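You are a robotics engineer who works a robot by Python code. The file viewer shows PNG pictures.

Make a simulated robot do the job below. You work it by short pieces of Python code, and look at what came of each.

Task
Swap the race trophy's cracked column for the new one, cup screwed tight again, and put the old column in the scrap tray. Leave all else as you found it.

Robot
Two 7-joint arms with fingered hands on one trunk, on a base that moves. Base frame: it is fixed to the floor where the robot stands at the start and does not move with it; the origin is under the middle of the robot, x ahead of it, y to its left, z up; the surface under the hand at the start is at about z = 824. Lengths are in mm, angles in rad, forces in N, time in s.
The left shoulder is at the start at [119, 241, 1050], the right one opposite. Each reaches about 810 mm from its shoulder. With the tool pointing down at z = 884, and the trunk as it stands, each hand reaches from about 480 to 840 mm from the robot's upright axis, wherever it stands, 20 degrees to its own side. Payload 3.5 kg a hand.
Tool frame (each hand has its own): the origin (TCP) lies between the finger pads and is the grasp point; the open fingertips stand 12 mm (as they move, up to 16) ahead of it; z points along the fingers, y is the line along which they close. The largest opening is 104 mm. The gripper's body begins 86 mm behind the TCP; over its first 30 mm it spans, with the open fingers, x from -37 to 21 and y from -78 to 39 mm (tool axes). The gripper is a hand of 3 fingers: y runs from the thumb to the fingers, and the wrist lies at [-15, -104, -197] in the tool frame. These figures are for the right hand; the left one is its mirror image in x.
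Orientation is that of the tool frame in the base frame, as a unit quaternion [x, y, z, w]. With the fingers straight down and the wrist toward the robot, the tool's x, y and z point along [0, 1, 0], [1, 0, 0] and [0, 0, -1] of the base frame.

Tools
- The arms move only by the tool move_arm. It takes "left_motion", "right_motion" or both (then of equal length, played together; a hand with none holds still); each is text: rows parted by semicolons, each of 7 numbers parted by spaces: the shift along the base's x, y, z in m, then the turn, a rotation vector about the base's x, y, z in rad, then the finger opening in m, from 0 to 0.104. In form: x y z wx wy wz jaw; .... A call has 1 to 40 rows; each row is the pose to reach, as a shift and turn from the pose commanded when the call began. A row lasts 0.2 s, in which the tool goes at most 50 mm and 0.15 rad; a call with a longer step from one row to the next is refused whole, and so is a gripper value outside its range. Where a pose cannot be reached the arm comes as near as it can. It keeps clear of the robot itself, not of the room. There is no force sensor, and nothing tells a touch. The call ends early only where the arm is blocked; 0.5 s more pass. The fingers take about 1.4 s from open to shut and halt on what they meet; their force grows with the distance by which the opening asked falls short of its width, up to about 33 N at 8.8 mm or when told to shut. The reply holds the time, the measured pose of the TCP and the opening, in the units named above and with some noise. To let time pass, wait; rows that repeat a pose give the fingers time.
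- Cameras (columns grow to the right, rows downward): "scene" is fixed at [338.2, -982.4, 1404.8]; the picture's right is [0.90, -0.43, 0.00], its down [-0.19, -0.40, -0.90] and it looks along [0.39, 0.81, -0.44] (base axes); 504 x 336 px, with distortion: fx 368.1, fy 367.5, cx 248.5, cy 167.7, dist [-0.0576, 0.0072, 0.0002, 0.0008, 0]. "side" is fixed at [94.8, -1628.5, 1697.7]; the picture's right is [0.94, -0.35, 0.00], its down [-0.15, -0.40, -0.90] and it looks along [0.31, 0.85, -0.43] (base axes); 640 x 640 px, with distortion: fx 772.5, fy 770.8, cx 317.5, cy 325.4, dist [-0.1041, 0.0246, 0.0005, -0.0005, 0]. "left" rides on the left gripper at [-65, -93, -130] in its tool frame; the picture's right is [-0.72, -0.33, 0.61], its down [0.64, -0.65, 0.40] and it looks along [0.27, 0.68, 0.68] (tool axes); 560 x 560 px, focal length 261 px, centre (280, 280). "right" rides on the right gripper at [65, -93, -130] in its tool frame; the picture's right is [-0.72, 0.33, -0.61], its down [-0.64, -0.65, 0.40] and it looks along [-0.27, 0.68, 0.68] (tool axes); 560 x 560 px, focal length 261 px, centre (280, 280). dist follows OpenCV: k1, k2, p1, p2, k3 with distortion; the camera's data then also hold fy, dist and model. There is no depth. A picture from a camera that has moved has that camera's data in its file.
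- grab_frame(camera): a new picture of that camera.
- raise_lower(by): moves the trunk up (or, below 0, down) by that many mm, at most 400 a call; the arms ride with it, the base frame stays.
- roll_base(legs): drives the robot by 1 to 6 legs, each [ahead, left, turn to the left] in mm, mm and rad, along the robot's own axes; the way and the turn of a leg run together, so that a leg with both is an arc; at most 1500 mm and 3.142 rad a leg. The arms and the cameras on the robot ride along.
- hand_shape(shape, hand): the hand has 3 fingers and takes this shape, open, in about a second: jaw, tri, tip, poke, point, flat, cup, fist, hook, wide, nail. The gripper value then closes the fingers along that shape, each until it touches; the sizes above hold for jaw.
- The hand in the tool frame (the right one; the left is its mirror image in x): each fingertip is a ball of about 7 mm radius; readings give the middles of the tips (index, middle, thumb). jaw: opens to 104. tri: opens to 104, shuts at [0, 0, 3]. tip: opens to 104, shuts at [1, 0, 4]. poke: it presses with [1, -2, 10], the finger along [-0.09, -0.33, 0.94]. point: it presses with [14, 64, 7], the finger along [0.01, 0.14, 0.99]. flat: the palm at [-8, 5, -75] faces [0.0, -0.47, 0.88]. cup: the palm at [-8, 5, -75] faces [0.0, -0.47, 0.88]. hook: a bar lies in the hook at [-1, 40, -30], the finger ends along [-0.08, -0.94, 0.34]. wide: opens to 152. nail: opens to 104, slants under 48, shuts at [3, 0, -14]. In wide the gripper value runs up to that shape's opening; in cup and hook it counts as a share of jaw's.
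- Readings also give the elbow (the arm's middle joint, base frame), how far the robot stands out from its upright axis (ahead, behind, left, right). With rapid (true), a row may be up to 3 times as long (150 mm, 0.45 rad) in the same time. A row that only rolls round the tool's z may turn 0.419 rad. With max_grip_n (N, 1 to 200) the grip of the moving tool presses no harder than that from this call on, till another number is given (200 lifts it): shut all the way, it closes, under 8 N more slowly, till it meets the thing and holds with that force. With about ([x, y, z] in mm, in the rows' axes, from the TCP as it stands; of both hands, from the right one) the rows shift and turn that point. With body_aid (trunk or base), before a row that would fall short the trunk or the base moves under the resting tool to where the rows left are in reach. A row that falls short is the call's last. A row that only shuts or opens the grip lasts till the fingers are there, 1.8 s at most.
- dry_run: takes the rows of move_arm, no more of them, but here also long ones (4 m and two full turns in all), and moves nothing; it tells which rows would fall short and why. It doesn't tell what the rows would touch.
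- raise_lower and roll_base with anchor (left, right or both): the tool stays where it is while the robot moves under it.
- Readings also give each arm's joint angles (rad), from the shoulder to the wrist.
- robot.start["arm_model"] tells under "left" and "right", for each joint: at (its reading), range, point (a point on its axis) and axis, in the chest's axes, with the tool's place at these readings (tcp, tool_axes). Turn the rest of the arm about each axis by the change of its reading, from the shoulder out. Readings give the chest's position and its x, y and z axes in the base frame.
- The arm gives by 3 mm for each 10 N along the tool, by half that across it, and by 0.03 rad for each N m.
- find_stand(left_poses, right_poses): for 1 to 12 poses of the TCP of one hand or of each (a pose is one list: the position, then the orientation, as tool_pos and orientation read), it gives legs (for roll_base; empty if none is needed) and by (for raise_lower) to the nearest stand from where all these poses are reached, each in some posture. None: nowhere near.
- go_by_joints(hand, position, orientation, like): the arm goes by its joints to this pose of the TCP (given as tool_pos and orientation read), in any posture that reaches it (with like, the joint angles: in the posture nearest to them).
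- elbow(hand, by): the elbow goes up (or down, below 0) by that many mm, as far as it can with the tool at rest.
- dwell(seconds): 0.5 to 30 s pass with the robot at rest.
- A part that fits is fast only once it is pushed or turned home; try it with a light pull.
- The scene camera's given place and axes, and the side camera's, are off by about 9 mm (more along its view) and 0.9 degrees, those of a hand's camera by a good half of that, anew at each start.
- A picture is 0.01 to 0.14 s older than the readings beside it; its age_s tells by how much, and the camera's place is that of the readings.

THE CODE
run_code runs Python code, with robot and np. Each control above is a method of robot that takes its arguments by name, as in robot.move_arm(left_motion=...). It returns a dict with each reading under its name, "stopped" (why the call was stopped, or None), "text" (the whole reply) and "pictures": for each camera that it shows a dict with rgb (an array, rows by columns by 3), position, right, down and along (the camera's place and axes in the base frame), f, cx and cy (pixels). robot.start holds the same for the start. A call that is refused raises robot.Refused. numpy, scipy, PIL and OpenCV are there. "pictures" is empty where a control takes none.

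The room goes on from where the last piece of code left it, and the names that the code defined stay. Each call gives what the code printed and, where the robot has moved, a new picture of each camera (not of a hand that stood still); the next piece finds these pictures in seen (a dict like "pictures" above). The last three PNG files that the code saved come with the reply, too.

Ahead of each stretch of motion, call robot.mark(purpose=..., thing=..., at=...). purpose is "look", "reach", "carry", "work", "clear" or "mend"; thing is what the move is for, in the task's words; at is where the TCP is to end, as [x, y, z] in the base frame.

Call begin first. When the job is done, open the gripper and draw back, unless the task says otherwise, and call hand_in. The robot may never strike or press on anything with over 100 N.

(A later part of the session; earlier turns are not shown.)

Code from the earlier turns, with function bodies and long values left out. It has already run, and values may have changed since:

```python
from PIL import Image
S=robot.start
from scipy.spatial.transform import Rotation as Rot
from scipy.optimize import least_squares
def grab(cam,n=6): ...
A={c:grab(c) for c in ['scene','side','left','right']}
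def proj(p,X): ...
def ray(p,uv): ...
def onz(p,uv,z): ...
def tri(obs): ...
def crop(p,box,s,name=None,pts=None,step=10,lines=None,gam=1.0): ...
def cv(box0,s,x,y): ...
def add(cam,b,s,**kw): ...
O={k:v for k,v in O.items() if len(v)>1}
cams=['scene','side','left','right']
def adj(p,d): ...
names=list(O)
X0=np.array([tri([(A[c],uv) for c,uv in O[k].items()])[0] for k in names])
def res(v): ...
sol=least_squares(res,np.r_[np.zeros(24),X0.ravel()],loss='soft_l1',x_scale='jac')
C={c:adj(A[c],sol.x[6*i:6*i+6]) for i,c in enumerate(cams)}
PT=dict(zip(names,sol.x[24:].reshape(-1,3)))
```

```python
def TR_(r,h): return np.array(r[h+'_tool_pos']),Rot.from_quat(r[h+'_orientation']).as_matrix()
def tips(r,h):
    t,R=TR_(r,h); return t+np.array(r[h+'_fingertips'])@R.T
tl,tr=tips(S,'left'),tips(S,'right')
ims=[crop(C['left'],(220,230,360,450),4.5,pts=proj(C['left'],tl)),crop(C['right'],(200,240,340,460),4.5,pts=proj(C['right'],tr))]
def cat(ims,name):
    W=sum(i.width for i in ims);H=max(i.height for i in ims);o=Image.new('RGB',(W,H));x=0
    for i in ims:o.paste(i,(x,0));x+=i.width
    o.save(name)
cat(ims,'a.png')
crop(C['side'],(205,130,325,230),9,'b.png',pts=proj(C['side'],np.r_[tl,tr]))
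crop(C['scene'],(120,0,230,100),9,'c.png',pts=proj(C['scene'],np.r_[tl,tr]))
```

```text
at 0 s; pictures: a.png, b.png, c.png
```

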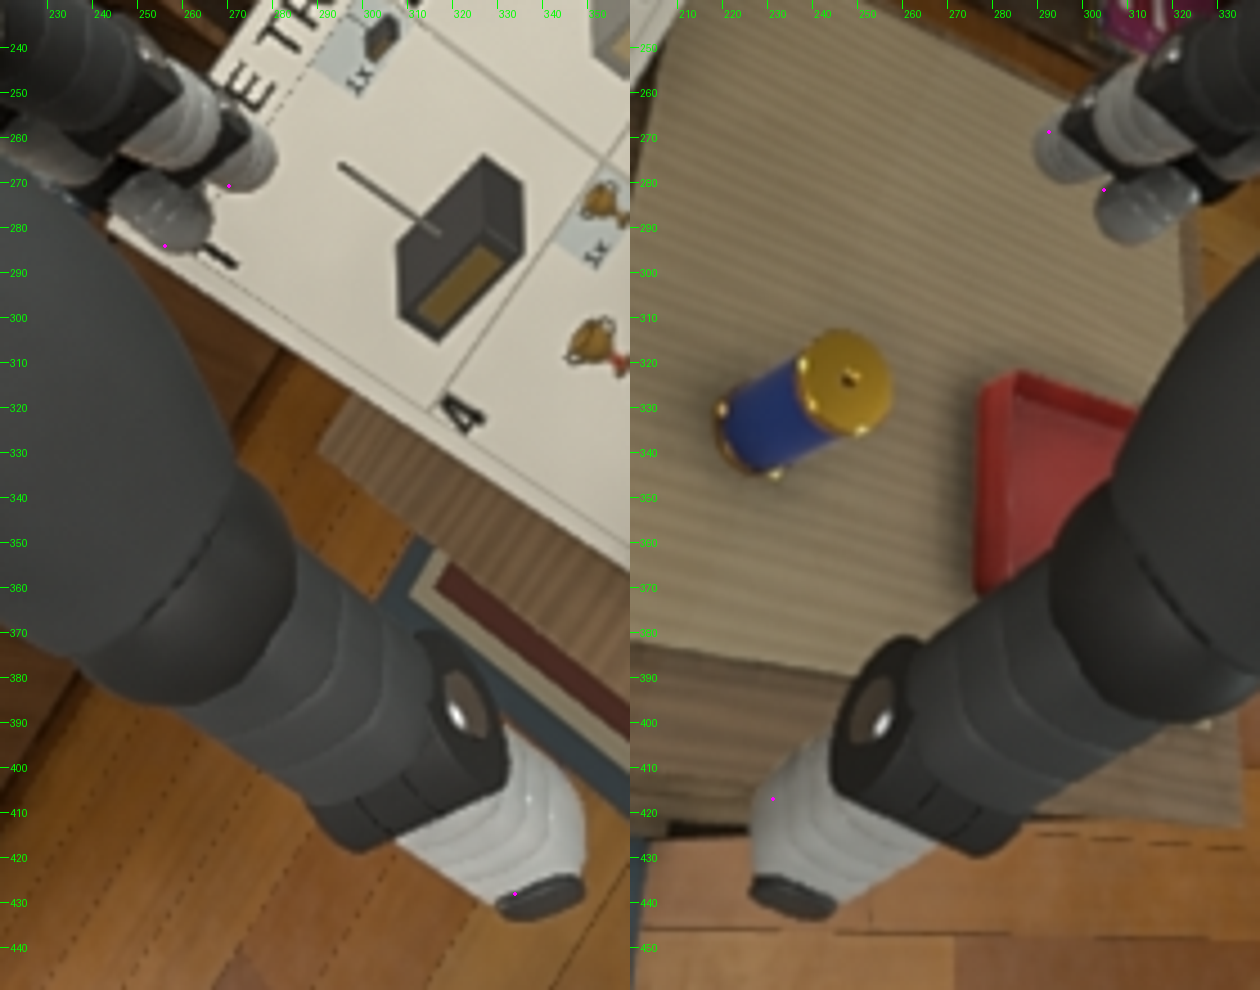

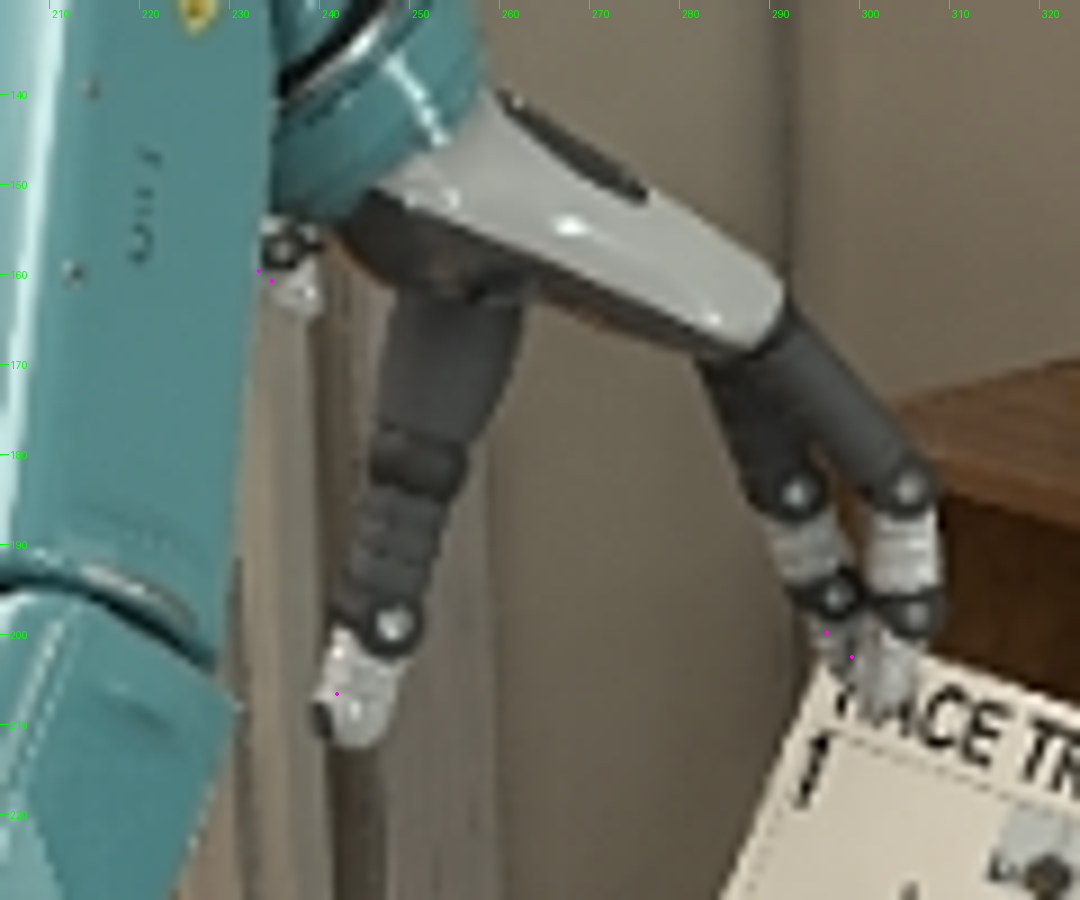

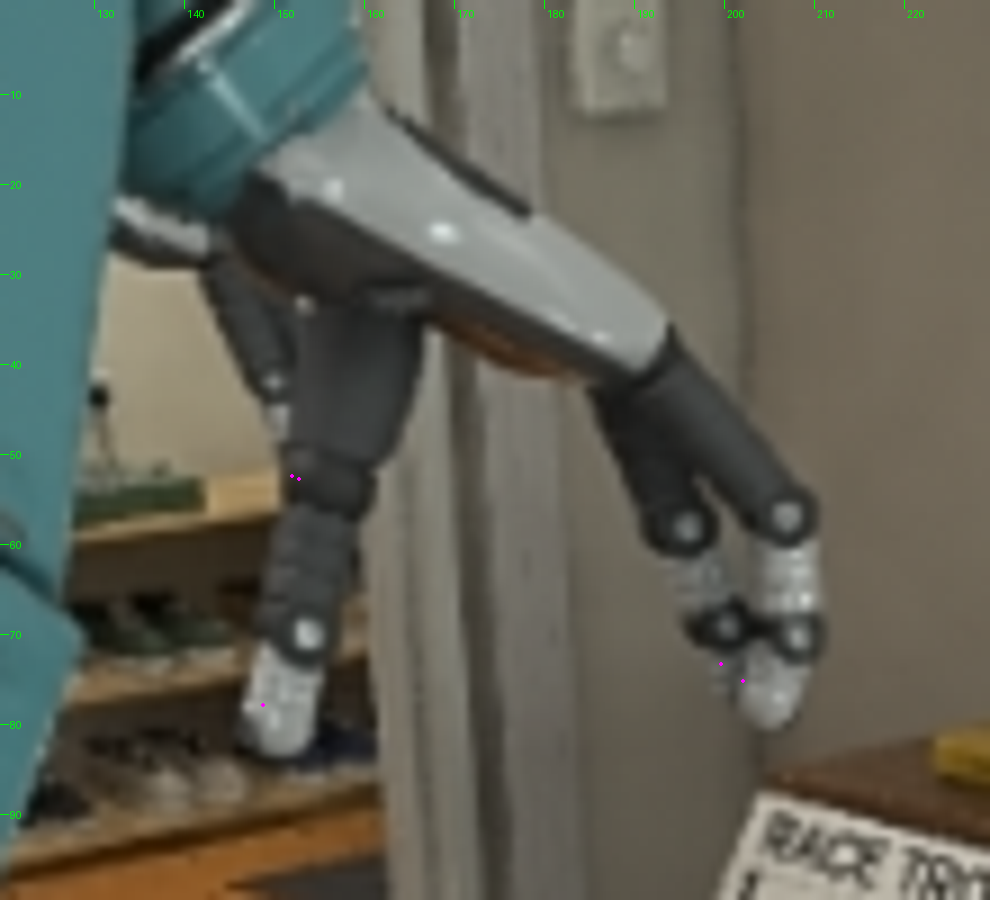

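```python
K=[('left',tl[0],cv((220,230),4.5,246,160),1.),('left',tl[1],cv((220,230),4.5,176,218),1.),('left',tl[2],cv((220,230),4.5,535,862),2.),
('right',tr[0],cv((200,240),4.5,435,150),1.),('right',tr[1],cv((200,240),4.5,500,210),1.),('right',tr[2],cv((200,240),4.5,170,862),2.),
('side',tr[2],cv((205,130),9,355,715),.6),('side',tr[1],cv((205,130),9,885,680),.6),('side',tl[1],cv((205,130),9,297,292),.8),
('scene',tr[2],cv((120,0),9,277,725),.6),('scene',tr[1],cv((120,0),9,768,697),.6)]
def res2(v):
    C={c:adj(A[c],v[6*i:6*i+6]) for i,c in enumerate(cams)}
    r=list(res(v))
    for c,x,uv,s in K: r+=list((proj(C[c],x)[0]-uv)/s)
    return np.array(r)
sol=least_squares(res2,sol.x,loss='soft_l1',x_scale='jac')
print(sol.x[:24].reshape(4,6),sol.fun[-22:])
C={c:adj(A[c],sol.x[6*i:6*i+6]) for i,c in enumerate(cams)}
D0={c:sol.x[6*i:6*i+6] for i,c in enumerate(cams)}
PT=dict(zip(names,sol.x[24:].reshape(-1,3)))
for k,x0 in zip(names,X0): print(k,PT[k].round(1),[np.round(proj(C[c],PT[k])[0]-uv,1).tolist() for c,uv in O[k].items()])
```

```text
[[ 0.21   0.877  3.02   0.005 -0.014  0.004]
 [ 5.453 23.078 -2.434 -0.006  0.005 -0.009]
 [-0.434  7.507 -1.462  0.004 -0.001  0.001]
 [-1.505  1.734  2.087 -0.001  0.003  0.015]] [-0.461  0.157  0.795  0.805  0.11  -0.869  0.82   0.65  -1.505  0.072  0.114 -4.212  0.68  -0.011 -1.181 -0.342 -2.444 -1.232  0.421 -0.524 -0.529 -0.055]
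TL [783.    7.2 928.1] [[-0.1, -0.0], [0.0, 0.2], [0.1, -0.1], [0.2, -0.0]]
TR [817.7 -89.4 927.5] [[-0.2, 0.1], [-0.0, -0.1], [0.0, 0.1], [0.0, -0.1]]
BR [ 769.  -106.7  839. ] [[-0.1, -0.1], [-0.1, -0.1], [0.2, 0.1], [-0.1, 0.2]]
BL [734.8  -9.5 839.7] [[0.2, -0.1], [0.1, 0.2], [0.0, -0.1], [0.0, 0.1]]
btr [ 913.9  -81.5 1086.8] [[0.1, 0.3], [0.2, -0.2], [-0.0, 0.1], [-0.2, -0.6]]
dh [ 847.1  -24.4 1013.4] [[0.0, 0.2], [-0.1, -0.1], [-0.1, -0.1], [-0.1, 0.0]]
g23 [789.2  25.3 948.7] [[-0.1, -0.0], [-0.3, 0.1], [-0.2, -0.1], [0.3, 0.2]]
g12 [744.6 150.8 948.3] [[-0.2, 0.3], [0.2, -0.1], [0.1, 0.2], [0.0, -0.6]]
rt [ 767.9  231.7 1031.8] [[0.1, -0.1], [0.1, 0.1]]
bbr [ 771.8 -131.9  827.1] [[-0.1, -0.1], [-0.1, 0.2]]
ch [ 741.9 -279.2  923.2] [[-0.2, 0.2], [0.0, -0.2], [0.2, 0.0]]
mc [ 605.9 -241.7  831.7] [[-0.1, 0.1], [0.2, 0.0], [-0.1, -0.1]]
bBR [662.5  84.2 866.9] [[0.1, -0.1], [-0.1, 0.3], [-0.2, -0.2]]
bFR [563.3  41.  869.6] [[-0.1, 0.5], [1.3, -0.4], [-0.0, 0.2], [0.4, -0.0]]
t1 [ 856.9 -385.3  866.2] [[-0.1, 0.1], [-0.1, 0.1], [0.3, -0.3]]
t2 [ 916.  -529.3  867.8] [[0.1, -0.1], [-0.1, 0.1]]
t3 [ 797.8 -579.9  869.1] [[0.0, -0.0], [-0.0, 0.0]]
t4 [ 737.9 -435.   868. ] [[-0.1, 0.1], [0.1, -0.1]]
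mc3 [999.8 -61.5 821.9] [[-0.0, 0.1], [0.1, -0.2]]
bFL [521.5 140.  867.6] [[0.3, -0.4], [0.0, 0.1], [0.0, 0.3]]
cup [ 590.8  110.3 1062.9] [[-0.1, 0.2], [-0.1, -0.2], [-0.5, 0.1]]
at 0 s; pictures: none, as the robot has not moved
```

```python
def circ(c,r,z,n=48): 
    a=np.linspace(0,2*np.pi,n); return np.c_[c[0]+r*np.cos(a),c[1]+r*np.sin(a),np.full(n,z)]
ax=np.array([591.3,111.0])
def prof(p,uv,ax):
    d=ray(p,uv);o=p['position'];t=((ax-o[:2])@d[:2])/(d[:2]@d[:2]);X=o+t*d
    return round(float(np.linalg.norm(X[:2]-ax)),1),round(float(X[2]),1)
for n,xy in dict(rimL=(259,132),rimR=(466,128),bowlL=(268,220),bowl2=(292,285),stemL=(343,350),stemR=(398,350),footL=(305,432),footR=(447,430),dTL=(268,452),dBL=(271,480),capL=(288,500),colL=(298,600),colR=(467,600),botL=(299,775),botR=(476,770)).items():
    print(n,prof(C['side'],cv((215,225),9,*xy),ax))
ax2=PT['ch'][:2]
for n,xy in dict(tL=(331,152),tR=(446,152),cL=(331,250),cR=(438,250),bL=(325,332),bR=(437,334)).items():
    print(n,prof(C['side'],cv((300,320),5,*xy),ax2))
model=[(27.5,1063),(19,974),(28,970),(28,959),(24,959),(24,868)]
L=lambda p,ax,model:[proj(p,circ(ax,r,z)) for r,z in model]
crop(C['side'],(215,225,305,345),9,'a.png',lines=L(C['side'],ax,model))
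crop(C['left'],(370,235,510,385),7,'b.png',lines=L(C['left'],ax,model))
m2=[(24,923),(24,831)]
cat([crop(C['side'],(355,335,400,400),12,lines=L(C['side'],ax2,m2)),crop(C['right'],(210,305,265,355),12,lines=L(C['right'],ax2,m2))],'c.png')
```

```text
rimL (27.8, 1063.9)
rimR (28.1, 1063.1)
bowlL (26.4, 1038.5)
bowl2 (20.7, 1019.3)
stemL (7.5, 999.7)
stemR (7.5, 999.1)
footL (18.9, 975.9)
footR (20.2, 975.0)
dTL (29.3, 970.5)
dBL (28.8, 962.1)
capL (24.4, 955.9)
colL (22.9, 925.6)
colR (24.1, 923.7)
botL (24.8, 871.8)
botR (25.0, 871.3)
tL (24.1, 920.0)
tR (25.2, 922.1)
cL (22.8, 871.7)
cR (23.6, 873.8)
bL (24.4, 830.2)
bR (24.8, 831.5)
at 0 s; pictures: a.png, b.png, c.png
```

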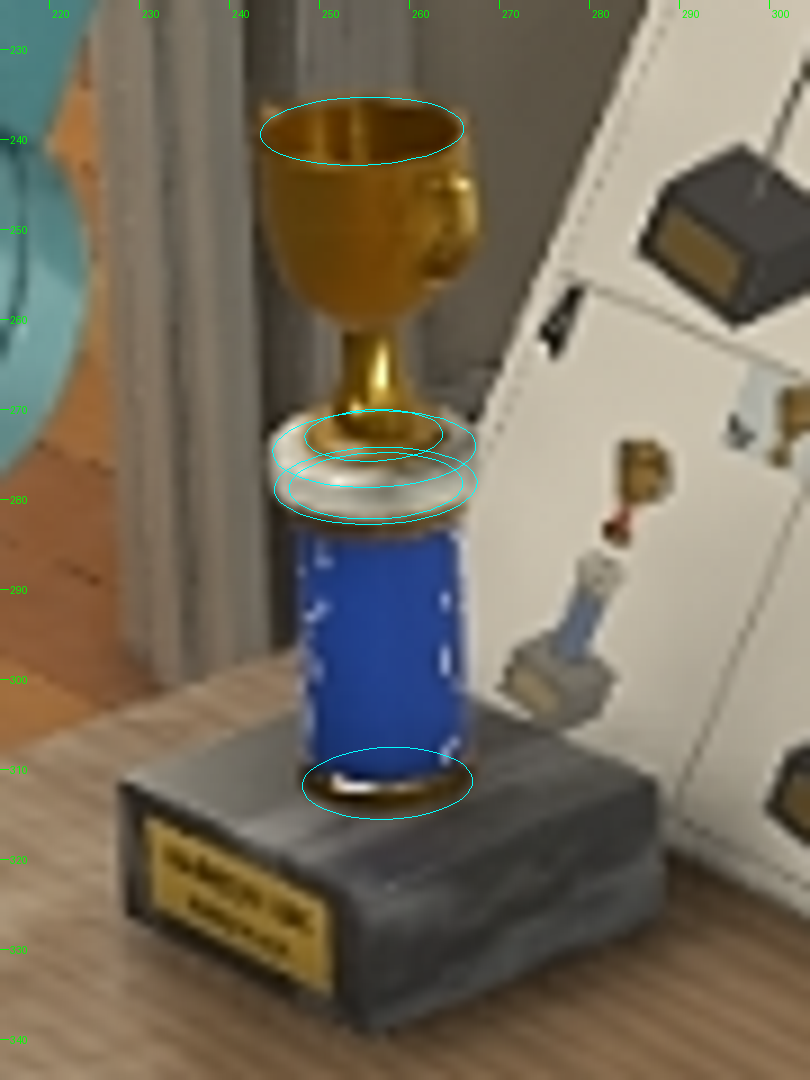

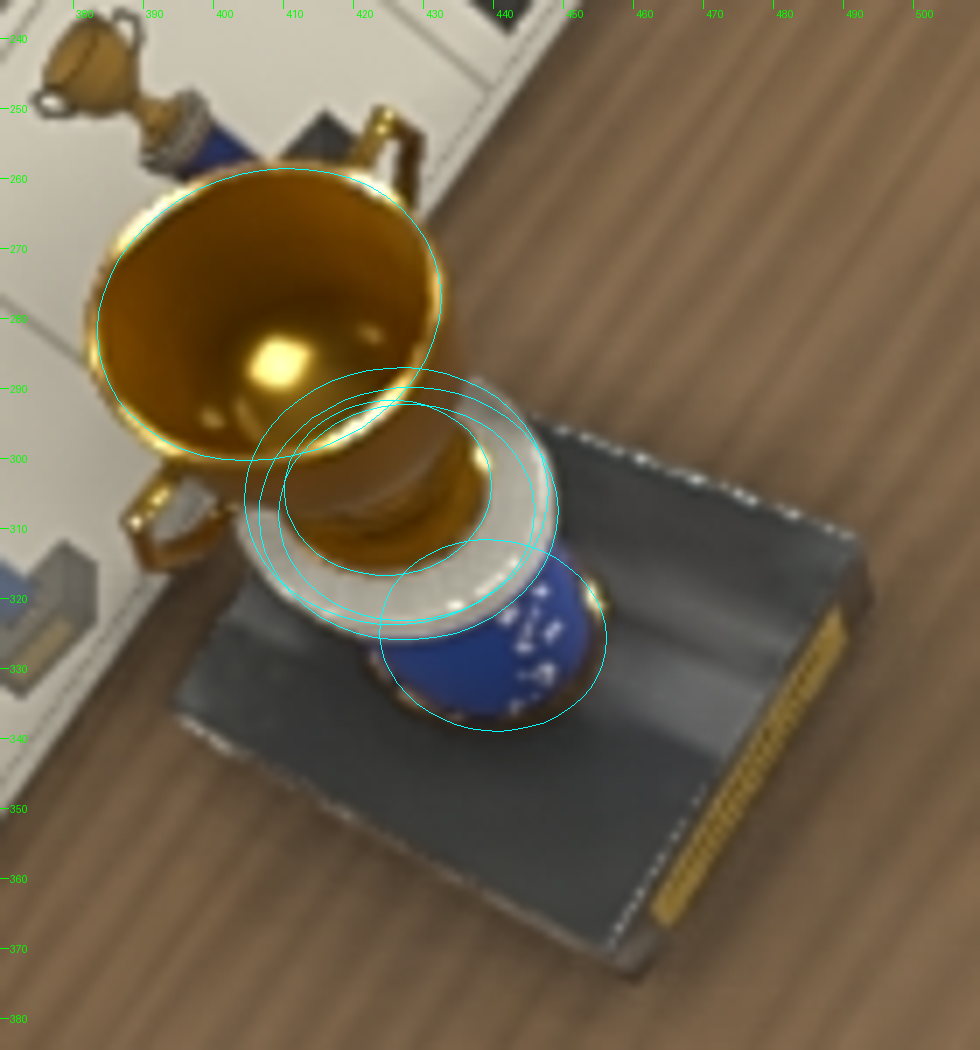

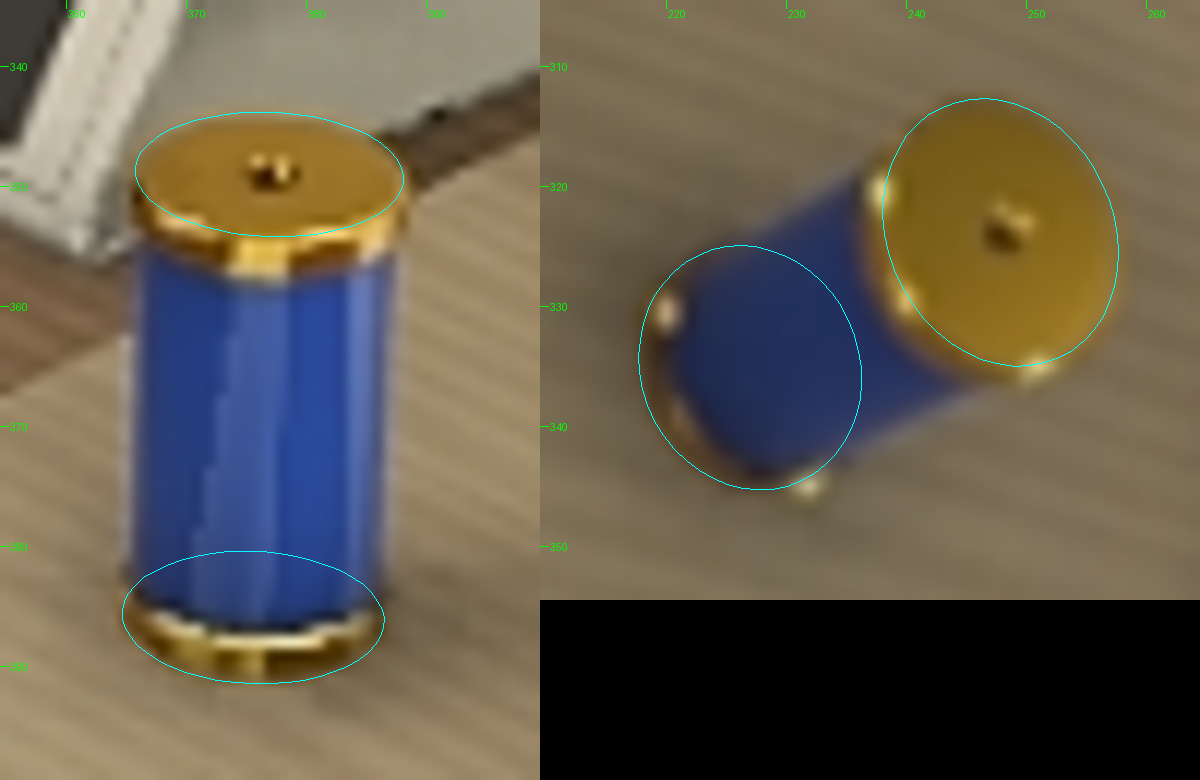

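```python
for n,uv in dict(FL=(164,329),FR=(466,499),BR=(599,399)).items(): print(n,onz(C['side'],uv,825).round())
for n,uv in dict(FL=(517,503),BL=(290,329)).items(): print(n,onz(C['left'],uv,825).round())
print('base edge',[onz(C['side'],uv,z).round() for uv,z in [((152,580),200),((152,580),150),((152,580),250),((100,522),200),((100,522),250)]])
print('board BL',onz(C['left'],cv((220,70),3.2,462,926),827))
AM=S['arm_model']
def fk(h,q):
    m=AM[h]; R=np.eye(3); t=np.zeros(3); pts=[];axs=[]
    for i in range(7):
        a=np.array(m['axis'][i]);a=a/np.linalg.norm(a);p=np.array(m['point'][i])
        pts.append(R@p+t);axs.append(R@a)
        Ri=Rot.from_rotvec(a*(q[i]-m['at'][i])).as_matrix()
        t=R@(p-Ri@p)+t;R=R@Ri
    return R@np.array(m['tcp'])+t,R@np.array(m['tool_axes']).T,np.array(pts),np.array(axs)
Rc=np.array(S['chest axes']).T;pc=np.array(S['chest position'])
for h in ['left','right']:
    t,R,pts,_=fk(h,S[h+'_joint angles']);print(pc+Rc@t,(Rc@R).round(2),(pc+pts@Rc.T).round())
def Rdown(yaw): return Rot.from_euler('z',yaw,degrees=True).as_matrix()@np.array([[0,1,0],[1,0,0],[0,0,-1.]]).T
def pose(p,R): return list(map(float,p))+list(map(float,Rot.from_matrix(R).as_quat()))
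th=23.2; U=np.array([np.cos(np.radians(th)),np.sin(np.radians(th)),0]);V=np.array([-U[1],U[0],0]);Z=np.array([0,0,1.])
def Rleft(p):
    p=np.radians(p);z=-V*np.cos(p)-Z*np.sin(p);return np.c_[np.cross(U,z),U,z]
AX=np.array([591.3,111.,0])
lp=[pose(AX+V*30+Z*848,Rleft(30))]
rp=[pose(AX+Z*1050,Rdown(y)) for y in (-10,35,80,125,170)]+[pose([742,-279,905],Rdown(10)),pose([810,-460,910],Rdown(-10))]
print(robot.find_stand(left_poses=lp,right_poses=rp))
print(robot.find_stand(left_poses=lp,right_poses=rp[:4]))
print(robot.find_stand(left_poses=lp))
```

```text
FL [362. 186. 825.]
FR [ 730. -688.  825.]
BR [1176. -500.  825.]
FL [366. 194. 825.]
BL [810. 392. 825.]
base edge [array([229., -26., 200.]), array([233.,  27., 150.]), array([225., -79., 250.]), array([128., 261., 200.]), array([127., 199., 250.])]
board BL [632.82  263.802 827.   ]
[ 516.754  194.973 1239.133] [[-0.  1.  0.]
 [ 1.  0.  0.]
 [ 0.  0. -1.]] [[ 119.  174. 1050.]
 [ 119.  241. 1050.]
 [ 180.  287. 1097.]
 [ 326.  373. 1226.]
 [ 366.  334. 1301.]
 [ 412.  210. 1436.]
 [ 445.  210. 1392.]]
[ 542.589 -191.511 1240.044] [[ 0.  1. -0.]
 [ 1. -0. -0.]
 [-0. -0. -1.]] [[ 119. -173. 1050.]
 [ 119. -240. 1050.]
 [ 185. -281. 1096.]
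 [ 340. -355. 1221.]
 [ 385. -321. 1296.]
 [ 438. -207. 1437.]
 [ 471. -207. 1393.]]
{'stopped': None, 'text': 'legs: [[150.0, 0.0, 0.0], [0.0, 0.0, 0.524]]\nby: 0.0', 'legs': [[150.0, 0.0, 0.0], [0.0, 0.0, 0.524]], 'by': 0.0, 'pictures': {}}
{'stopped': None, 'text': 'legs: [[150.0, 0.0, 0.0], [0.0, 0.0, 0.262]]\nby: 0.0', 'legs': [[150.0, 0.0, 0.0], [0.0, 0.0, 0.262]], 'by': 0.0, 'pictures': {}}
{'stopped': None, 'text': 'legs: []\nby: 0.0', 'legs': [], 'by': 0.0, 'pictures': {}}
at 0 s; pictures: scene, side
```

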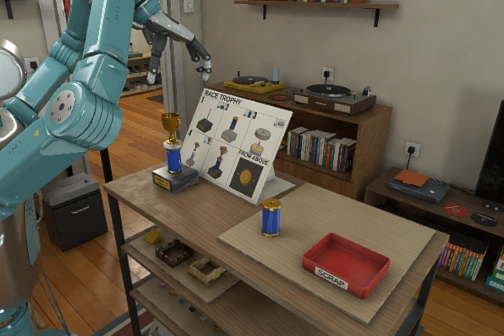

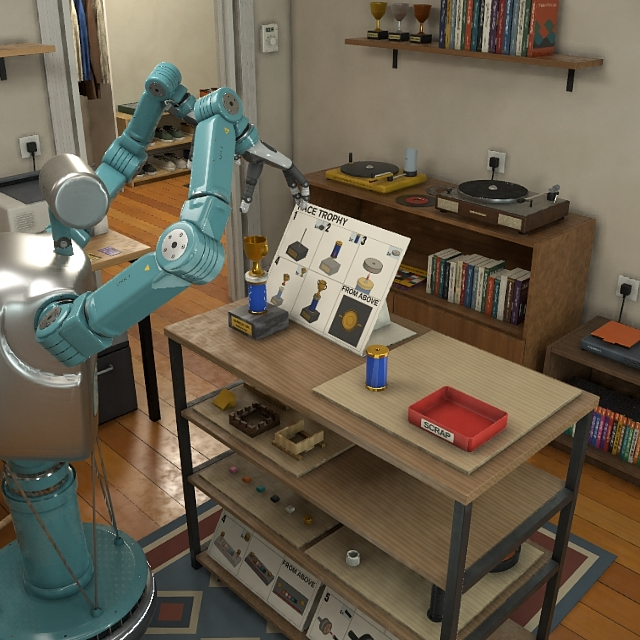

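```python
def chest(ur,vr,hd,rise):
    Rz=Rot.from_euler('z',hd,degrees=True).as_matrix();b=U*ur+V*vr
    if rise==0: return b+Rz@np.array([97.5,0,1055.2]),Rz@Rc
    return b+np.array([0,0,1055.2+rise]),Rz
def ik(h,ch,p,R,q0,it=60,null=True):
    pc_,Rc_=ch; pt=Rc_.T@(np.array(p)-pc_);Rt=Rc_.T@R
    rg=np.array(AM[h]['range']);mid=rg.mean(1);hw=(rg[:,1]-rg[:,0])/2
    q=np.array(q0,float)
    for i in range(it):
        t,Rq,pts,axs=fk(h,q)
        e=np.r_[(pt-t)/300,Rot.from_matrix(Rt@Rq.T).as_rotvec()]
        J=np.r_[np.cross(axs,t-pts).T/300,axs.T]
        Jp=J.T@np.linalg.inv(J@J.T+1e-4*np.eye(6))
        dq=Jp@e
        if null and i<it-8:
            g=-((q-mid)/hw)**5/hw*0.5
            dq+=(np.eye(7)-np.linalg.pinv(J)@J)@g
        n=np.abs(dq).max()
        if n>.3:dq*=.3/n
        q=np.clip(q+dq,rg[:,0],rg[:,1])
    t,Rq,pts,axs=fk(h,q)
    err=np.linalg.norm(pt-t)+300*np.linalg.norm(Rot.from_matrix(Rt@Rq.T).as_rotvec())
    return q,err,np.minimum(q-rg[:,0],rg[:,1]-q).min(),pc_+pts@Rc_.T
import time;t0=time.time()
def yawrange(ch,z,h='right'):
    q0,err,m,_=ik(h,ch,AX+Z*z,Rdown(45),S[h+'_joint angles'])
    if err>1: return None
    out=[]
    for s in (-10,10):
        q=q0;y=45
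        while abs(y)<300:
            q2,err,m,_=ik(h,ch,AX+Z*z,Rdown(y+s),q,it=16)
            if err>1.5: break
            q=q2;y+=s
        out.append(y)
    return out
for st in [(0,0,0,0),(120,-100,23,0),(120,-60,30,0),(120,-150,35,0),(120,-100,23,150),(120,-100,40,150),(120,-50,40,150),(120,-100,40,250)]:
    ch=chest(*st)
    print(st,yawrange(ch,1050),yawrange(ch,945),[np.round(ik('right',ch,p,Rdown(y),S['right_joint angles'])[1:3],2) for p,y in [([742,-279,905],10),([810,-460,910],-10)]],np.round(ik('left',ch,AX+V*30+Z*848,Rleft(30),S['left_joint angles'])[1:3],2))
print(time.time()-t0)
```

```text
(0, 0, 0, 0) [-15, 85] [-25, 105] [array([0.  , 0.82]), array([70.66,  0.07])] [0.   0.33]
(120, -100, 23, 0) [-65, 185] [-75, 215] [array([0.  , 0.29]), array([0.  , 0.76])] [0.   0.17]
(120, -60, 30, 0) [-85, 185] [-75, 245] [array([0.  , 0.37]), array([0.  , 0.61])] [0.   0.33]
(120, -150, 35, 0) [-65, 195] [-65, 235] [array([0. , 0.1]), array([0.  , 0.39])] [0.   0.34]
(120, -100, 23, 150) [-75, 175] [-85, 175] [array([0.  , 0.67]), array([0.  , 1.14])] [0.   0.89]
(120, -100, 40, 150) [-75, 215] [-65, 265] [array([0.  , 0.47]), array([0.  , 0.65])] [0.   0.66]
(120, -50, 40, 150) [-75, 255] [-65, 265] [array([0.  , 0.61]), array([0.  , 0.71])] [0.   0.54]
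(120, -100, 40, 250) [-65, 265] [-65, 255] [array([0.  , 0.65]), array([0.  , 0.86])] [0.   0.45]
10.30635404586792
at 0 s; pictures: none, as the robot has not moved
```

```python
for st in [(120,-60,30,0),(120,-80,38,150),(120,-80,38,220)]:
    ch=chest(*st);print(st)
    q=ik('right',ch,AX+Z*1050,Rdown(-15),S['right_joint angles'])[0]
    for y in range(-15,200,30):
        q,err,m,pts=ik('right',ch,AX+Z*1050,Rdown(y),q,it=30);print(y,q.round(2),round(err,1),round(m,2),pts[3].round())
    for p,y in [([742,-279,905],30),([742,-279,1000],30),([810,-460,910],0),(U*520+V*-400+Z*900,30),(U*530+V*-290+Z*838,40),(AX+Z*945,40),(AX+Z*1080,40)]:
        q,err,m,pts=ik('right',ch,p,Rdown(y),S['right_joint angles']);print(np.round(p),y,q.round(2),round(err,1),round(m,2),pts[3].round())
    for pch in (20,30,40):
        q,err,m,pts=ik('left',ch,AX+V*30+Z*848,Rleft(pch),S['left_joint angles']);print('L',q.round(2),round(err,1),round(m,2),pts[3].round(),pts[5].round())
```

```text
(120, -60, 30, 0)
-15 [ 2.7   0.41 -1.77  1.98  1.82 -1.84  2.18] 0.0 0.17 [ 572. -143. 1261.]
15 [ 2.56  0.61 -1.58  2.13  1.64 -1.73  1.73] 0.0 0.28 [ 604. -187. 1221.]
45 [ 2.37  0.78 -1.38  2.18  1.6  -1.56  1.18] 0.0 0.34 [ 625. -224. 1170.]
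75 [ 2.18  0.87 -1.22  2.09  1.75 -1.41  0.55] 0.0 0.42 [ 635. -241. 1129.]
105 [ 2.05  0.83 -1.13  1.91  2.   -1.42 -0.09] 0.0 0.59 [ 645. -228. 1106.]
135 [ 2.03  0.71 -1.14  1.69  2.22 -1.59 -0.65] 0.0 0.42 [ 651. -191. 1104.]
165 [ 2.11  0.57 -1.29  1.46  2.41 -1.81 -1.16] 0.0 0.2 [ 649. -149. 1125.]
195 [ 2.25  0.42 -1.54  1.3   2.55 -2.01 -1.7 ] 4.2 0.0 [ 632. -108. 1162.]
[ 742 -279  905] 30 [ 1.71  2.03 -1.31  2.01  1.69 -1.02 -0.01] 0.0 0.5 [ 404. -456. 1073.]
[ 742 -279 1000] 30 [ 1.64  1.95 -0.93  1.89  1.79 -1.32  0.01] 0.0 0.61 [ 425. -450. 1085.]
[ 810 -460  910] 0 [ 1.73  1.94 -1.32  1.43  1.59 -1.07  0.02] 0.0 0.62 [ 429. -451. 1067.]
[ 636. -163.  900.] 30 [ 1.68  2.08 -1.21  2.51  1.43 -1.06  0.62] 51.2 0.0 [ 390. -457. 1081.]
[601. -58. 838.] 40 [ 1.33  1.7  -1.15  2.51  0.95 -1.09  1.05] 160.0 0.0 [ 501. -423. 1067.]
[591. 111. 945.] 40 [ 2.19  0.8  -1.53  2.38  1.29 -1.49  1.43] 0.0 0.13 [ 642. -220. 1126.]
[ 591.  111. 1080.] 40 [ 2.45  0.73 -1.37  2.1   1.65 -1.63  1.23] 0.0 0.38 [ 617. -216. 1190.]
L [ 0.83  0.46 -1.03  2.14  0.4  -0.7   1.71] 0.0 0.37 [197. 436. 818.] [408. 273. 901.]
L [ 0.98  0.45 -1.1   2.18  0.41 -0.91  1.73] 0.0 0.33 [226. 448. 841.] [413. 261. 934.]
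L [ 1.15  0.42 -1.2   2.19  0.45 -1.1   1.77] 0.0 0.32 [261. 457. 873.] [420. 245. 963.]
(120, -80, 38, 150)
-15 [ 2.09  0.44 -2.03  1.94  1.46 -1.65  2.32] 0.0 0.36 [ 569. -129. 1334.]
15 [ 1.97  0.67 -1.87  2.12  1.18 -1.54  1.86] 0.0 0.39 [ 594. -188. 1295.]
45 [ 1.79  0.88 -1.67  2.17  1.12 -1.31  1.24] 0.0 0.34 [ 603. -243. 1248.]
75 [ 1.63  0.98 -1.5   2.07  1.36 -1.08  0.5 ] 0.0 0.45 [ 600. -271. 1219.]
105 [ 1.51  0.94 -1.35  1.85  1.76 -1.12 -0.29] 0.0 0.66 [ 603. -260. 1199.]
135 [ 1.46  0.8  -1.27  1.58  2.   -1.4  -0.92] 0.0 0.61 [ 608. -217. 1188.]
165 [ 1.56  0.62 -1.4   1.31  2.17 -1.67 -1.45] 0.0 0.34 [ 606. -163. 1207.]
195 [ 1.69  0.44 -1.65  1.1   2.27 -1.89 -1.98] 0.0 0.12 [ 592. -110. 1238.]
[ 742 -279  905] 30 [ 1.04  1.87 -1.54  1.86  1.4  -0.43  0.27] 0.0 0.66 [ 448. -469. 1237.]
[ 742 -279 1000] 30 [ 1.36  1.95 -1.46  1.92  1.53 -0.82  0.14] 0.0 0.59 [ 418. -484. 1227.]
[ 810 -460  910] 0 [ 1.27  1.84 -1.74  1.32  1.66 -0.51  0.17] 0.0 0.72 [ 448. -471. 1216.]
[ 636. -163.  900.] 30 [ 0.91  1.8  -1.47  2.38  0.56 -0.75  1.24] 0.0 0.14 [ 467. -458. 1232.]
[601. -58. 838.] 40 [ 0.72  1.37 -1.36  2.3   0.35 -0.94  1.3 ] 0.0 0.21 [ 533. -394. 1144.]
[591. 111. 945.] 40 [ 1.33  0.85 -1.52  2.16  0.74 -1.37  1.34] 0.0 0.36 [ 603. -235. 1155.]
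[ 591.  111. 1080.] 40 [ 1.82  0.85 -1.6   2.15  1.18 -1.42  1.3 ] 0.0 0.36 [ 602. -235. 1259.]
L [ 0.93  0.24 -1.64  1.2   0.66  0.14  1.71] 0.0 0.64 [ 171.  357. 1024.] [408. 273. 901.]
L [ 0.93  0.25 -1.56  1.32  0.78 -0.13  1.45] 0.0 0.66 [ 169.  361. 1027.] [413. 261. 934.]
L [ 0.88  0.24 -1.42  1.39  0.7  -0.41  1.36] 0.0 0.64 [ 168.  354. 1019.] [420. 245. 963.]
(120, -80, 38, 220)
-15 [ 1.88  0.44 -2.02  1.94  1.28 -1.65  2.41] 0.0 0.35 [ 587. -117. 1348.]
15 [ 1.75  0.67 -1.87  2.13  0.97 -1.54  1.92] 0.0 0.39 [ 605. -179. 1312.]
45 [ 1.57  0.88 -1.68  2.17  0.89 -1.27  1.3 ] 0.0 0.34 [ 606. -241. 1273.]
75 [ 1.45  0.99 -1.53  2.07  1.17 -0.98  0.54] 0.0 0.44 [ 600. -273. 1254.]
105 [ 1.36  0.95 -1.39  1.86  1.65 -1.   -0.33] 0.0 0.66 [ 600. -264. 1238.]
135 [ 1.3   0.8  -1.27  1.59  1.92 -1.3  -0.99] 0.0 0.7 [ 603. -222. 1223.]
165 [ 1.41  0.63 -1.39  1.31  2.06 -1.59 -1.52] 0.0 0.41 [ 604. -166. 1237.]
195 [ 1.55  0.44 -1.63  1.11  2.15 -1.81 -2.03] 0.0 0.2 [ 594. -110. 1267.]
[ 742 -279  905] 30 [ 0.81  1.73 -1.55  1.74  1.12 -0.21  0.56] 0.0 0.77 [ 480. -450. 1290.]
[ 742 -279 1000] 30 [ 1.13  1.9  -1.54  1.88  1.45 -0.53  0.22] 0.0 0.63 [ 437. -475. 1306.]
[ 810 -460  910] 0 [ 1.    1.69 -1.79  1.2   2.   -0.24  0.  ] 0.0 0.77 [ 483. -449. 1275.]
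[ 636. -163.  900.] 30 [ 0.7   1.65 -1.49  2.24  0.23 -0.69  1.5 ] 0.0 0.27 [ 496. -439. 1273.]
[601. -58. 838.] 40 [ 0.56  1.25 -1.37  2.11  0.15 -0.85  1.38] 0.0 0.4 [ 532. -379. 1175.]
[591. 111. 945.] 40 [ 1.08  0.82 -1.46  2.07  0.53 -1.31  1.32] 0.0 0.44 [ 588. -238. 1171.]
[ 591.  111. 1080.] 40 [ 1.58  0.86 -1.58  2.18  0.95 -1.4   1.34] 0.0 0.33 [ 607. -234. 1277.]
L [ 0.81  0.08 -1.63  0.81  0.37  0.36  1.92] 0.0 0.48 [ 184.  307. 1065.] [408. 273. 901.]
L [ 0.89  0.13 -1.7   1.01  0.54  0.11  1.72] 0.0 0.54 [ 185.  328. 1081.] [413. 261. 934.]
L [ 0.87  0.15 -1.59  1.13  0.69 -0.17  1.4 ] 0.0 0.55 [ 182.  332. 1081.] [420. 245. 963.]
at 0 s; pictures: none, as the robot has not moved
```

```python
# hand-camera mounts (tool frame), corrected by the fit
MOUNT={}
for h in ['left','right']:
    t,R=TR_(S,h);p=C[h]
    MOUNT[h]=dict(position=R.T@(p['position']-t),**{k:R.T@p[k] for k in ['right','down','along']})
NOM={}
for h in ['left','right']:
    t,R=TR_(S,h);p=S['pictures'][h]
    NOM[h]=dict(position=R.T@(p['position']-t),**{k:R.T@p[k] for k in ['right','down','along']})
    print(h,MOUNT[h],NOM[h])
def handcam(h,t,R,M=None):
    M=M or MOUNT[h]
    return dict(position=t+R@M['position'],f=261.1,cx=280.,cy=280.,**{k:R@M[k] for k in ['right','down','along']})
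for pch in (15,22,30):
  for dv in (20,35):
    p=handcam('left',AX+V*dv+Z*852,Rleft(pch))
    print(pch,dv,(p['position']-AX).round(),[proj(p,AX+Z*z)[0].round().tolist() for z in (868,960,982,1010,1063)])
for st in [(100,-60,35,190)]:
    ch=chest(*st);print(st,ch[0],yawrange(ch,1050))
    q=ik('right',ch,AX+Z*1050,Rdown(-15),S['right_joint angles'])[0]
    for y in range(-15,200,30):
        q,err,m,pts=ik('right',ch,AX+Z*1050,Rdown(y),q,it=30);print(y,q.round(2),round(err,1),round(m,2),pts[3].round())
    for p,y in [([742,-279,905],30),([742,-279,1000],30),([810,-460,910],0),(U*520+V*-400+Z*900,30),(U*560+V*-290+Z*838,40),(AX+Z*945,40),(AX+Z*1080,40)]:
        q,err,m,pts=ik('right',ch,p,Rdown(y),S['right_joint angles']);print(np.round(p),y,q.round(2),round(err,1),round(m,2),pts[3].round())
    for pch in (15,22,30):
        q,err,m,pts=ik('left',ch,AX+V*30+Z*852,Rleft(pch),S['left_joint angles']);print('L',q.round(2),round(err,1),round(m,2),pts[3].round(),pts[5].round())
```

```text
left {'position': array([ -58.293,  -93.234, -129.938]), 'right': array([-0.717, -0.326,  0.616]), 'down': array([ 0.642, -0.653,  0.402]), 'along': array([0.271, 0.684, 0.677])} {'position': array([ -65.8,  -92.8, -131.4]), 'right': array([-0.719, -0.327,  0.613]), 'down': array([ 0.641, -0.653,  0.404]), 'along': array([0.268, 0.684, 0.679])}
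right {'position': array([  67.02 ,  -95.29 , -131.158]), 'right': array([-0.713,  0.338, -0.615]), 'down': array([-0.651, -0.644,  0.401]), 'along': array([-0.261,  0.686,  0.679])} {'position': array([  65.283,  -93.783, -129.075]), 'right': array([-0.718,  0.325, -0.615]), 'down': array([-0.641, -0.653,  0.403]), 'along': array([-0.27 ,  0.684,  0.678])}
15 20 [-137.   83.  942.] [[329.0, 313.0], [440.0, 191.0], [478.0, 150.0], [535.0, 88.0], [688.0, -79.0]]
15 35 [-143.   97.  942.] [[343.0, 316.0], [452.0, 203.0], [488.0, 165.0], [542.0, 109.0], [683.0, -37.0]]
22 20 [-132.   72.  955.] [[329.0, 310.0], [431.0, 176.0], [468.0, 128.0], [528.0, 50.0], [705.0, -180.0]]
22 35 [-138.   86.  955.] [[345.0, 311.0], [447.0, 186.0], [483.0, 142.0], [540.0, 72.0], [704.0, -128.0]]
30 20 [-126.   58.  967.] [[328.0, 307.0], [416.0, 161.0], [450.0, 103.0], [508.0, 6.0], [711.0, -333.0]]
30 35 [-132.   72.  967.] [[346.0, 306.0], [437.0, 168.0], [471.0, 115.0], [529.0, 27.0], [720.0, -265.0]]
(100, -60, 35, 190) [ 115.55   -15.754 1245.2  ] [-85, 205]
-15 [ 1.93  0.45 -1.99  1.87  1.3  -1.64  2.26] 0.0 0.37 [ 552. -135. 1332.]
15 [ 1.8   0.68 -1.83  2.05  1.03 -1.49  1.77] 0.0 0.47 [ 569. -196. 1295.]
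45 [ 1.63  0.87 -1.64  2.08  1.01 -1.23  1.15] 0.0 0.44 [ 569. -250. 1257.]
75 [ 1.51  0.94 -1.49  1.96  1.33 -1.    0.37] 0.0 0.56 [ 564. -273. 1235.]
105 [ 1.4   0.88 -1.33  1.72  1.75 -1.1  -0.45] 0.0 0.79 [ 566. -256. 1216.]
135 [ 1.38  0.72 -1.26  1.43  1.97 -1.41 -1.07] 0.0 0.59 [ 570. -209. 1208.]
165 [ 1.5   0.53 -1.43  1.13  2.12 -1.7  -1.62] 0.0 0.31 [ 568. -150. 1230.]
195 [ 1.62  0.34 -1.67  0.89  2.18 -1.92 -2.15] 0.0 0.09 [ 552.  -92. 1256.]
[ 742 -279  905] 30 [ 0.91  1.67 -1.47  1.64  1.52 -0.37  0.12] 0.0 0.88 [ 444. -449. 1248.]
[ 742 -279 1000] 30 [ 1.2   1.79 -1.44  1.74  1.56 -0.69  0.07] 0.0 0.77 [ 416. -466. 1262.]
[ 810 -460  910] 0 [ 0.95  1.59 -1.55  1.03  1.98 -0.42 -0.08] 0.0 0.88 [ 458. -438. 1233.]
[ 636. -163.  900.] 30 [ 0.82  1.64 -1.43  2.18  0.54 -0.66  1.2 ] 0.0 0.33 [ 451. -444. 1243.]
[629. -46. 838.] 40 [ 0.74  1.22 -1.34  1.99  0.45 -0.78  1.11] 0.0 0.53 [ 502. -372. 1153.]
[591. 111. 945.] 40 [ 1.18  0.82 -1.45  2.02  0.66 -1.27  1.21] 0.0 0.49 [ 558. -245. 1161.]
[ 591.  111. 1080.] 40 [ 1.64  0.84 -1.54  2.08  1.05 -1.36  1.2 ] 0.0 0.44 [ 569. -243. 1261.]
L [ 0.83  0.1  -1.59  0.85  0.44  0.37  1.92] 0.0 0.5 [ 177.  322. 1041.] [407. 276. 888.]
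L [ 0.89  0.14 -1.63  0.99  0.54  0.19  1.8 ] 0.0 0.54 [ 177.  338. 1052.] [409. 271. 912.]
L [ 0.92  0.17 -1.62  1.1   0.67 -0.    1.6 ] 0.0 0.57 [ 178.  348. 1061.] [413. 261. 938.]
at 0 s; pictures: none, as the robot has not moved
```

```python
def show(r):
    print({k:r[k] for k in ['stopped','t','left_tool_pos','left_orientation','left_grip_width','right_tool_pos','right_orientation','right_grip_width'] if k in r})
robot.mark(purpose='reach',thing='race trophy',at=[670,140,1240])
r=robot.raise_lower(by=190,anchor='both');print(r['text'])
r=robot.roll_base(legs=[[106,-46,0.611]]);print(r['text'])
```

```text
t: 3.3
left_tool_pos: [517.3, 194.4, 1239.1]
left_orientation: [0.707, 0.707, -0.001, 0.0]
left_grip_width: 103.7
left_shape: jaw
left_fingertips: [[-6.0, 57.8, 2.7], [11.1, 59.0, 4.0], [-0.2, -59.6, 2.2]]
left_joint angles: [1.97, 0.754, -1.304, 1.787, 1.333, -1.648, 0.99]
left_elbow: [282.8, 425.6, 1321.0]
right_tool_pos: [543.8, -192.1, 1241.4]
right_orientation: [0.707, 0.707, -0.001, -0.001]
right_grip_width: 103.6
right_shape: jaw
right_fingertips: [[5.3, 58.3, 2.3], [-10.3, 58.6, 3.6], [0.3, -58.1, 1.9]]
right_joint angles: [1.904, 0.686, -1.23, 1.67, 1.264, -1.669, 0.915]
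right_elbow: [298.4, -413.5, 1309.0]
trunk travel left (down, up): [-340.0, 414.0]
robot x, y, heading: [2.3, -3.6, -0.001]
stands out: [620.0, 240.0, 497.0, 484.0]
chest position: [35.8, 0.1, 1243.3]
chest axes: [[0.995, 0.0, -0.0998], [0.0, 1.0, 0.0], [0.0998, 0.0, 0.995]]
t: 5.7
left_tool_pos: [424.9, 443.1, 1240.0]
left_orientation: [0.463, 0.886, 0.0, 0.0]
left_grip_width: 103.7
left_shape: jaw
left_fingertips: [[-6.0, 57.8, 2.7], [11.1, 59.0, 4.0], [-0.2, -59.6, 2.2]]
left_joint angles: [1.972, 0.754, -1.304, 1.785, 1.333, -1.649, 0.99]
left_elbow: [101.3, 500.0, 1320.0]
right_tool_pos: [667.8, 141.3, 1239.6]
right_orientation: [0.463, 0.886, -0.001, -0.001]
right_grip_width: 103.6
right_shape: jaw
right_fingertips: [[5.3, 58.3, 2.3], [-10.3, 58.6, 3.6], [0.3, -58.1, 1.9]]
right_joint angles: [1.904, 0.686, -1.23, 1.67, 1.262, -1.669, 0.916]
right_elbow: [591.2, -180.1, 1310.7]
trunk travel left (down, up): [-337.0, 417.0]
robot x, y, heading: [115.9, -10.7, 0.605]
stands out: [619.0, 240.0, 497.0, 483.0]
chest position: [140.9, 8.0, 1241.9]
chest axes: [[0.8161, 0.5692, -0.0998], [-0.5721, 0.8202, -0.0001], [0.0818, 0.0572, 0.995]]
at 6 s; pictures: scene, right, left, side
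```

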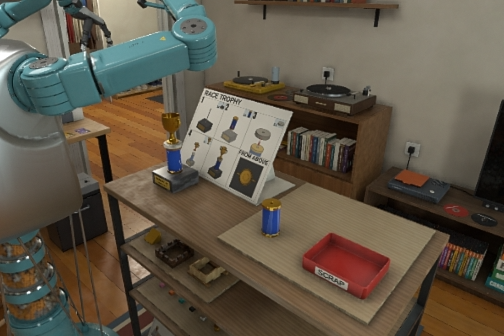

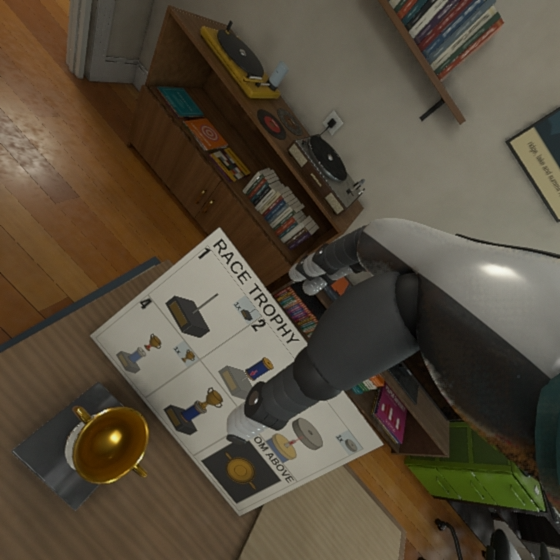

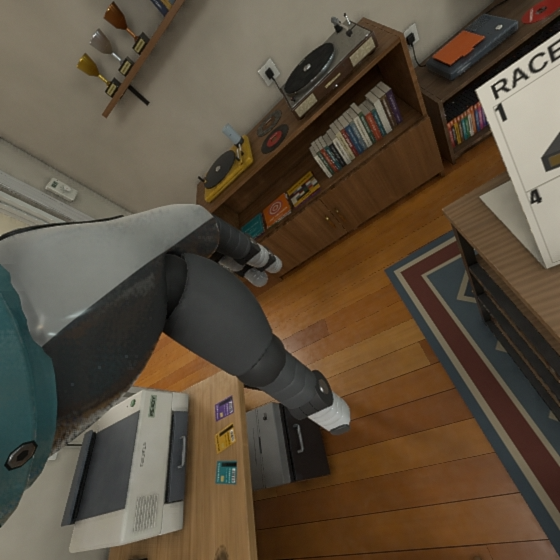

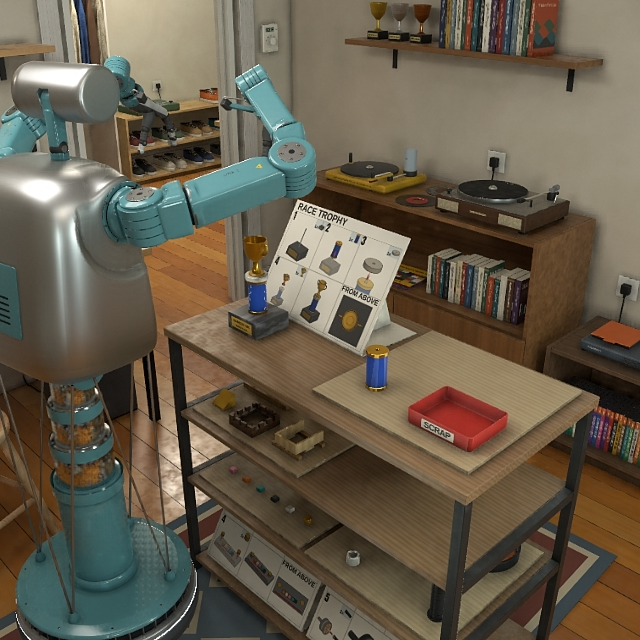

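```python
LAST=r
def fixcam(h,p):
    # nominal camera data -> corrected by the mount estimate
    Rn=np.c_[p['right'],p['down'],p['along']]
    Mn=NOMR[h];R=Rn@Mn.T; u,_,vt=np.linalg.svd(R);R=u@vt
    t=p['position']-R@NOMP[h]
    q=handcam(h,t,R);q['rgb']=p['rgb'];q['t']=t;q['R']=R;return q
NOMP={'left':np.array([-65,-93,-130.]),'right':np.array([65,-93,-130.])}
NOMR={h:np.c_[NOM[h]['right'],NOM[h]['down'],NOM[h]['along']] for h in NOM}
g=[robot.grab_frame(camera='right') for i in range(3)]
print(g[0].keys())
for x in g: print(x['pictures']['right']['position'],x['pictures']['right']['along'],x.get('right_tool_pos'))
A1={h:grab(h) for h in ['left','right']}
p=fixcam('right',A1['right']);print(p['t'])
def sq(c,a,half,z):
    u=np.array([np.cos(a),np.sin(a)]);v=np.array([-u[1],u[0]])
    return np.array([np.r_[c[:2]+half*(i*u+j*v),z] for i,j in [(1,1),(1,-1),(-1,-1),(-1,1),(1,1)]])
crop(p,(0,370,165,520),6.5,'a.png',lines=L(p,ax,[(28.5,1063),(29,971)])+[proj(p,sq(ax,np.radians(th),54,868))])
crop(p,(80,215,400,530),3.4,'b.png',step=20,pts=proj(p,[PT[k] for k in ['TL','TR','BR','BL','dh','g23','g12','rt','btr','bbr']]))
```

```text
dict_keys(['stopped', 'text', 'taken', 'pictures'])
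[ 553.7  141.3 1371.6] [ 0.714  0.171 -0.679] None
[ 553.7  141.3 1371.6] [ 0.714  0.171 -0.679] None
[ 553.7  141.3 1371.6] [ 0.714  0.171 -0.679] None
[ 666.928  141.452 1241.395]
at 6 s; pictures: a.png, b.png
```

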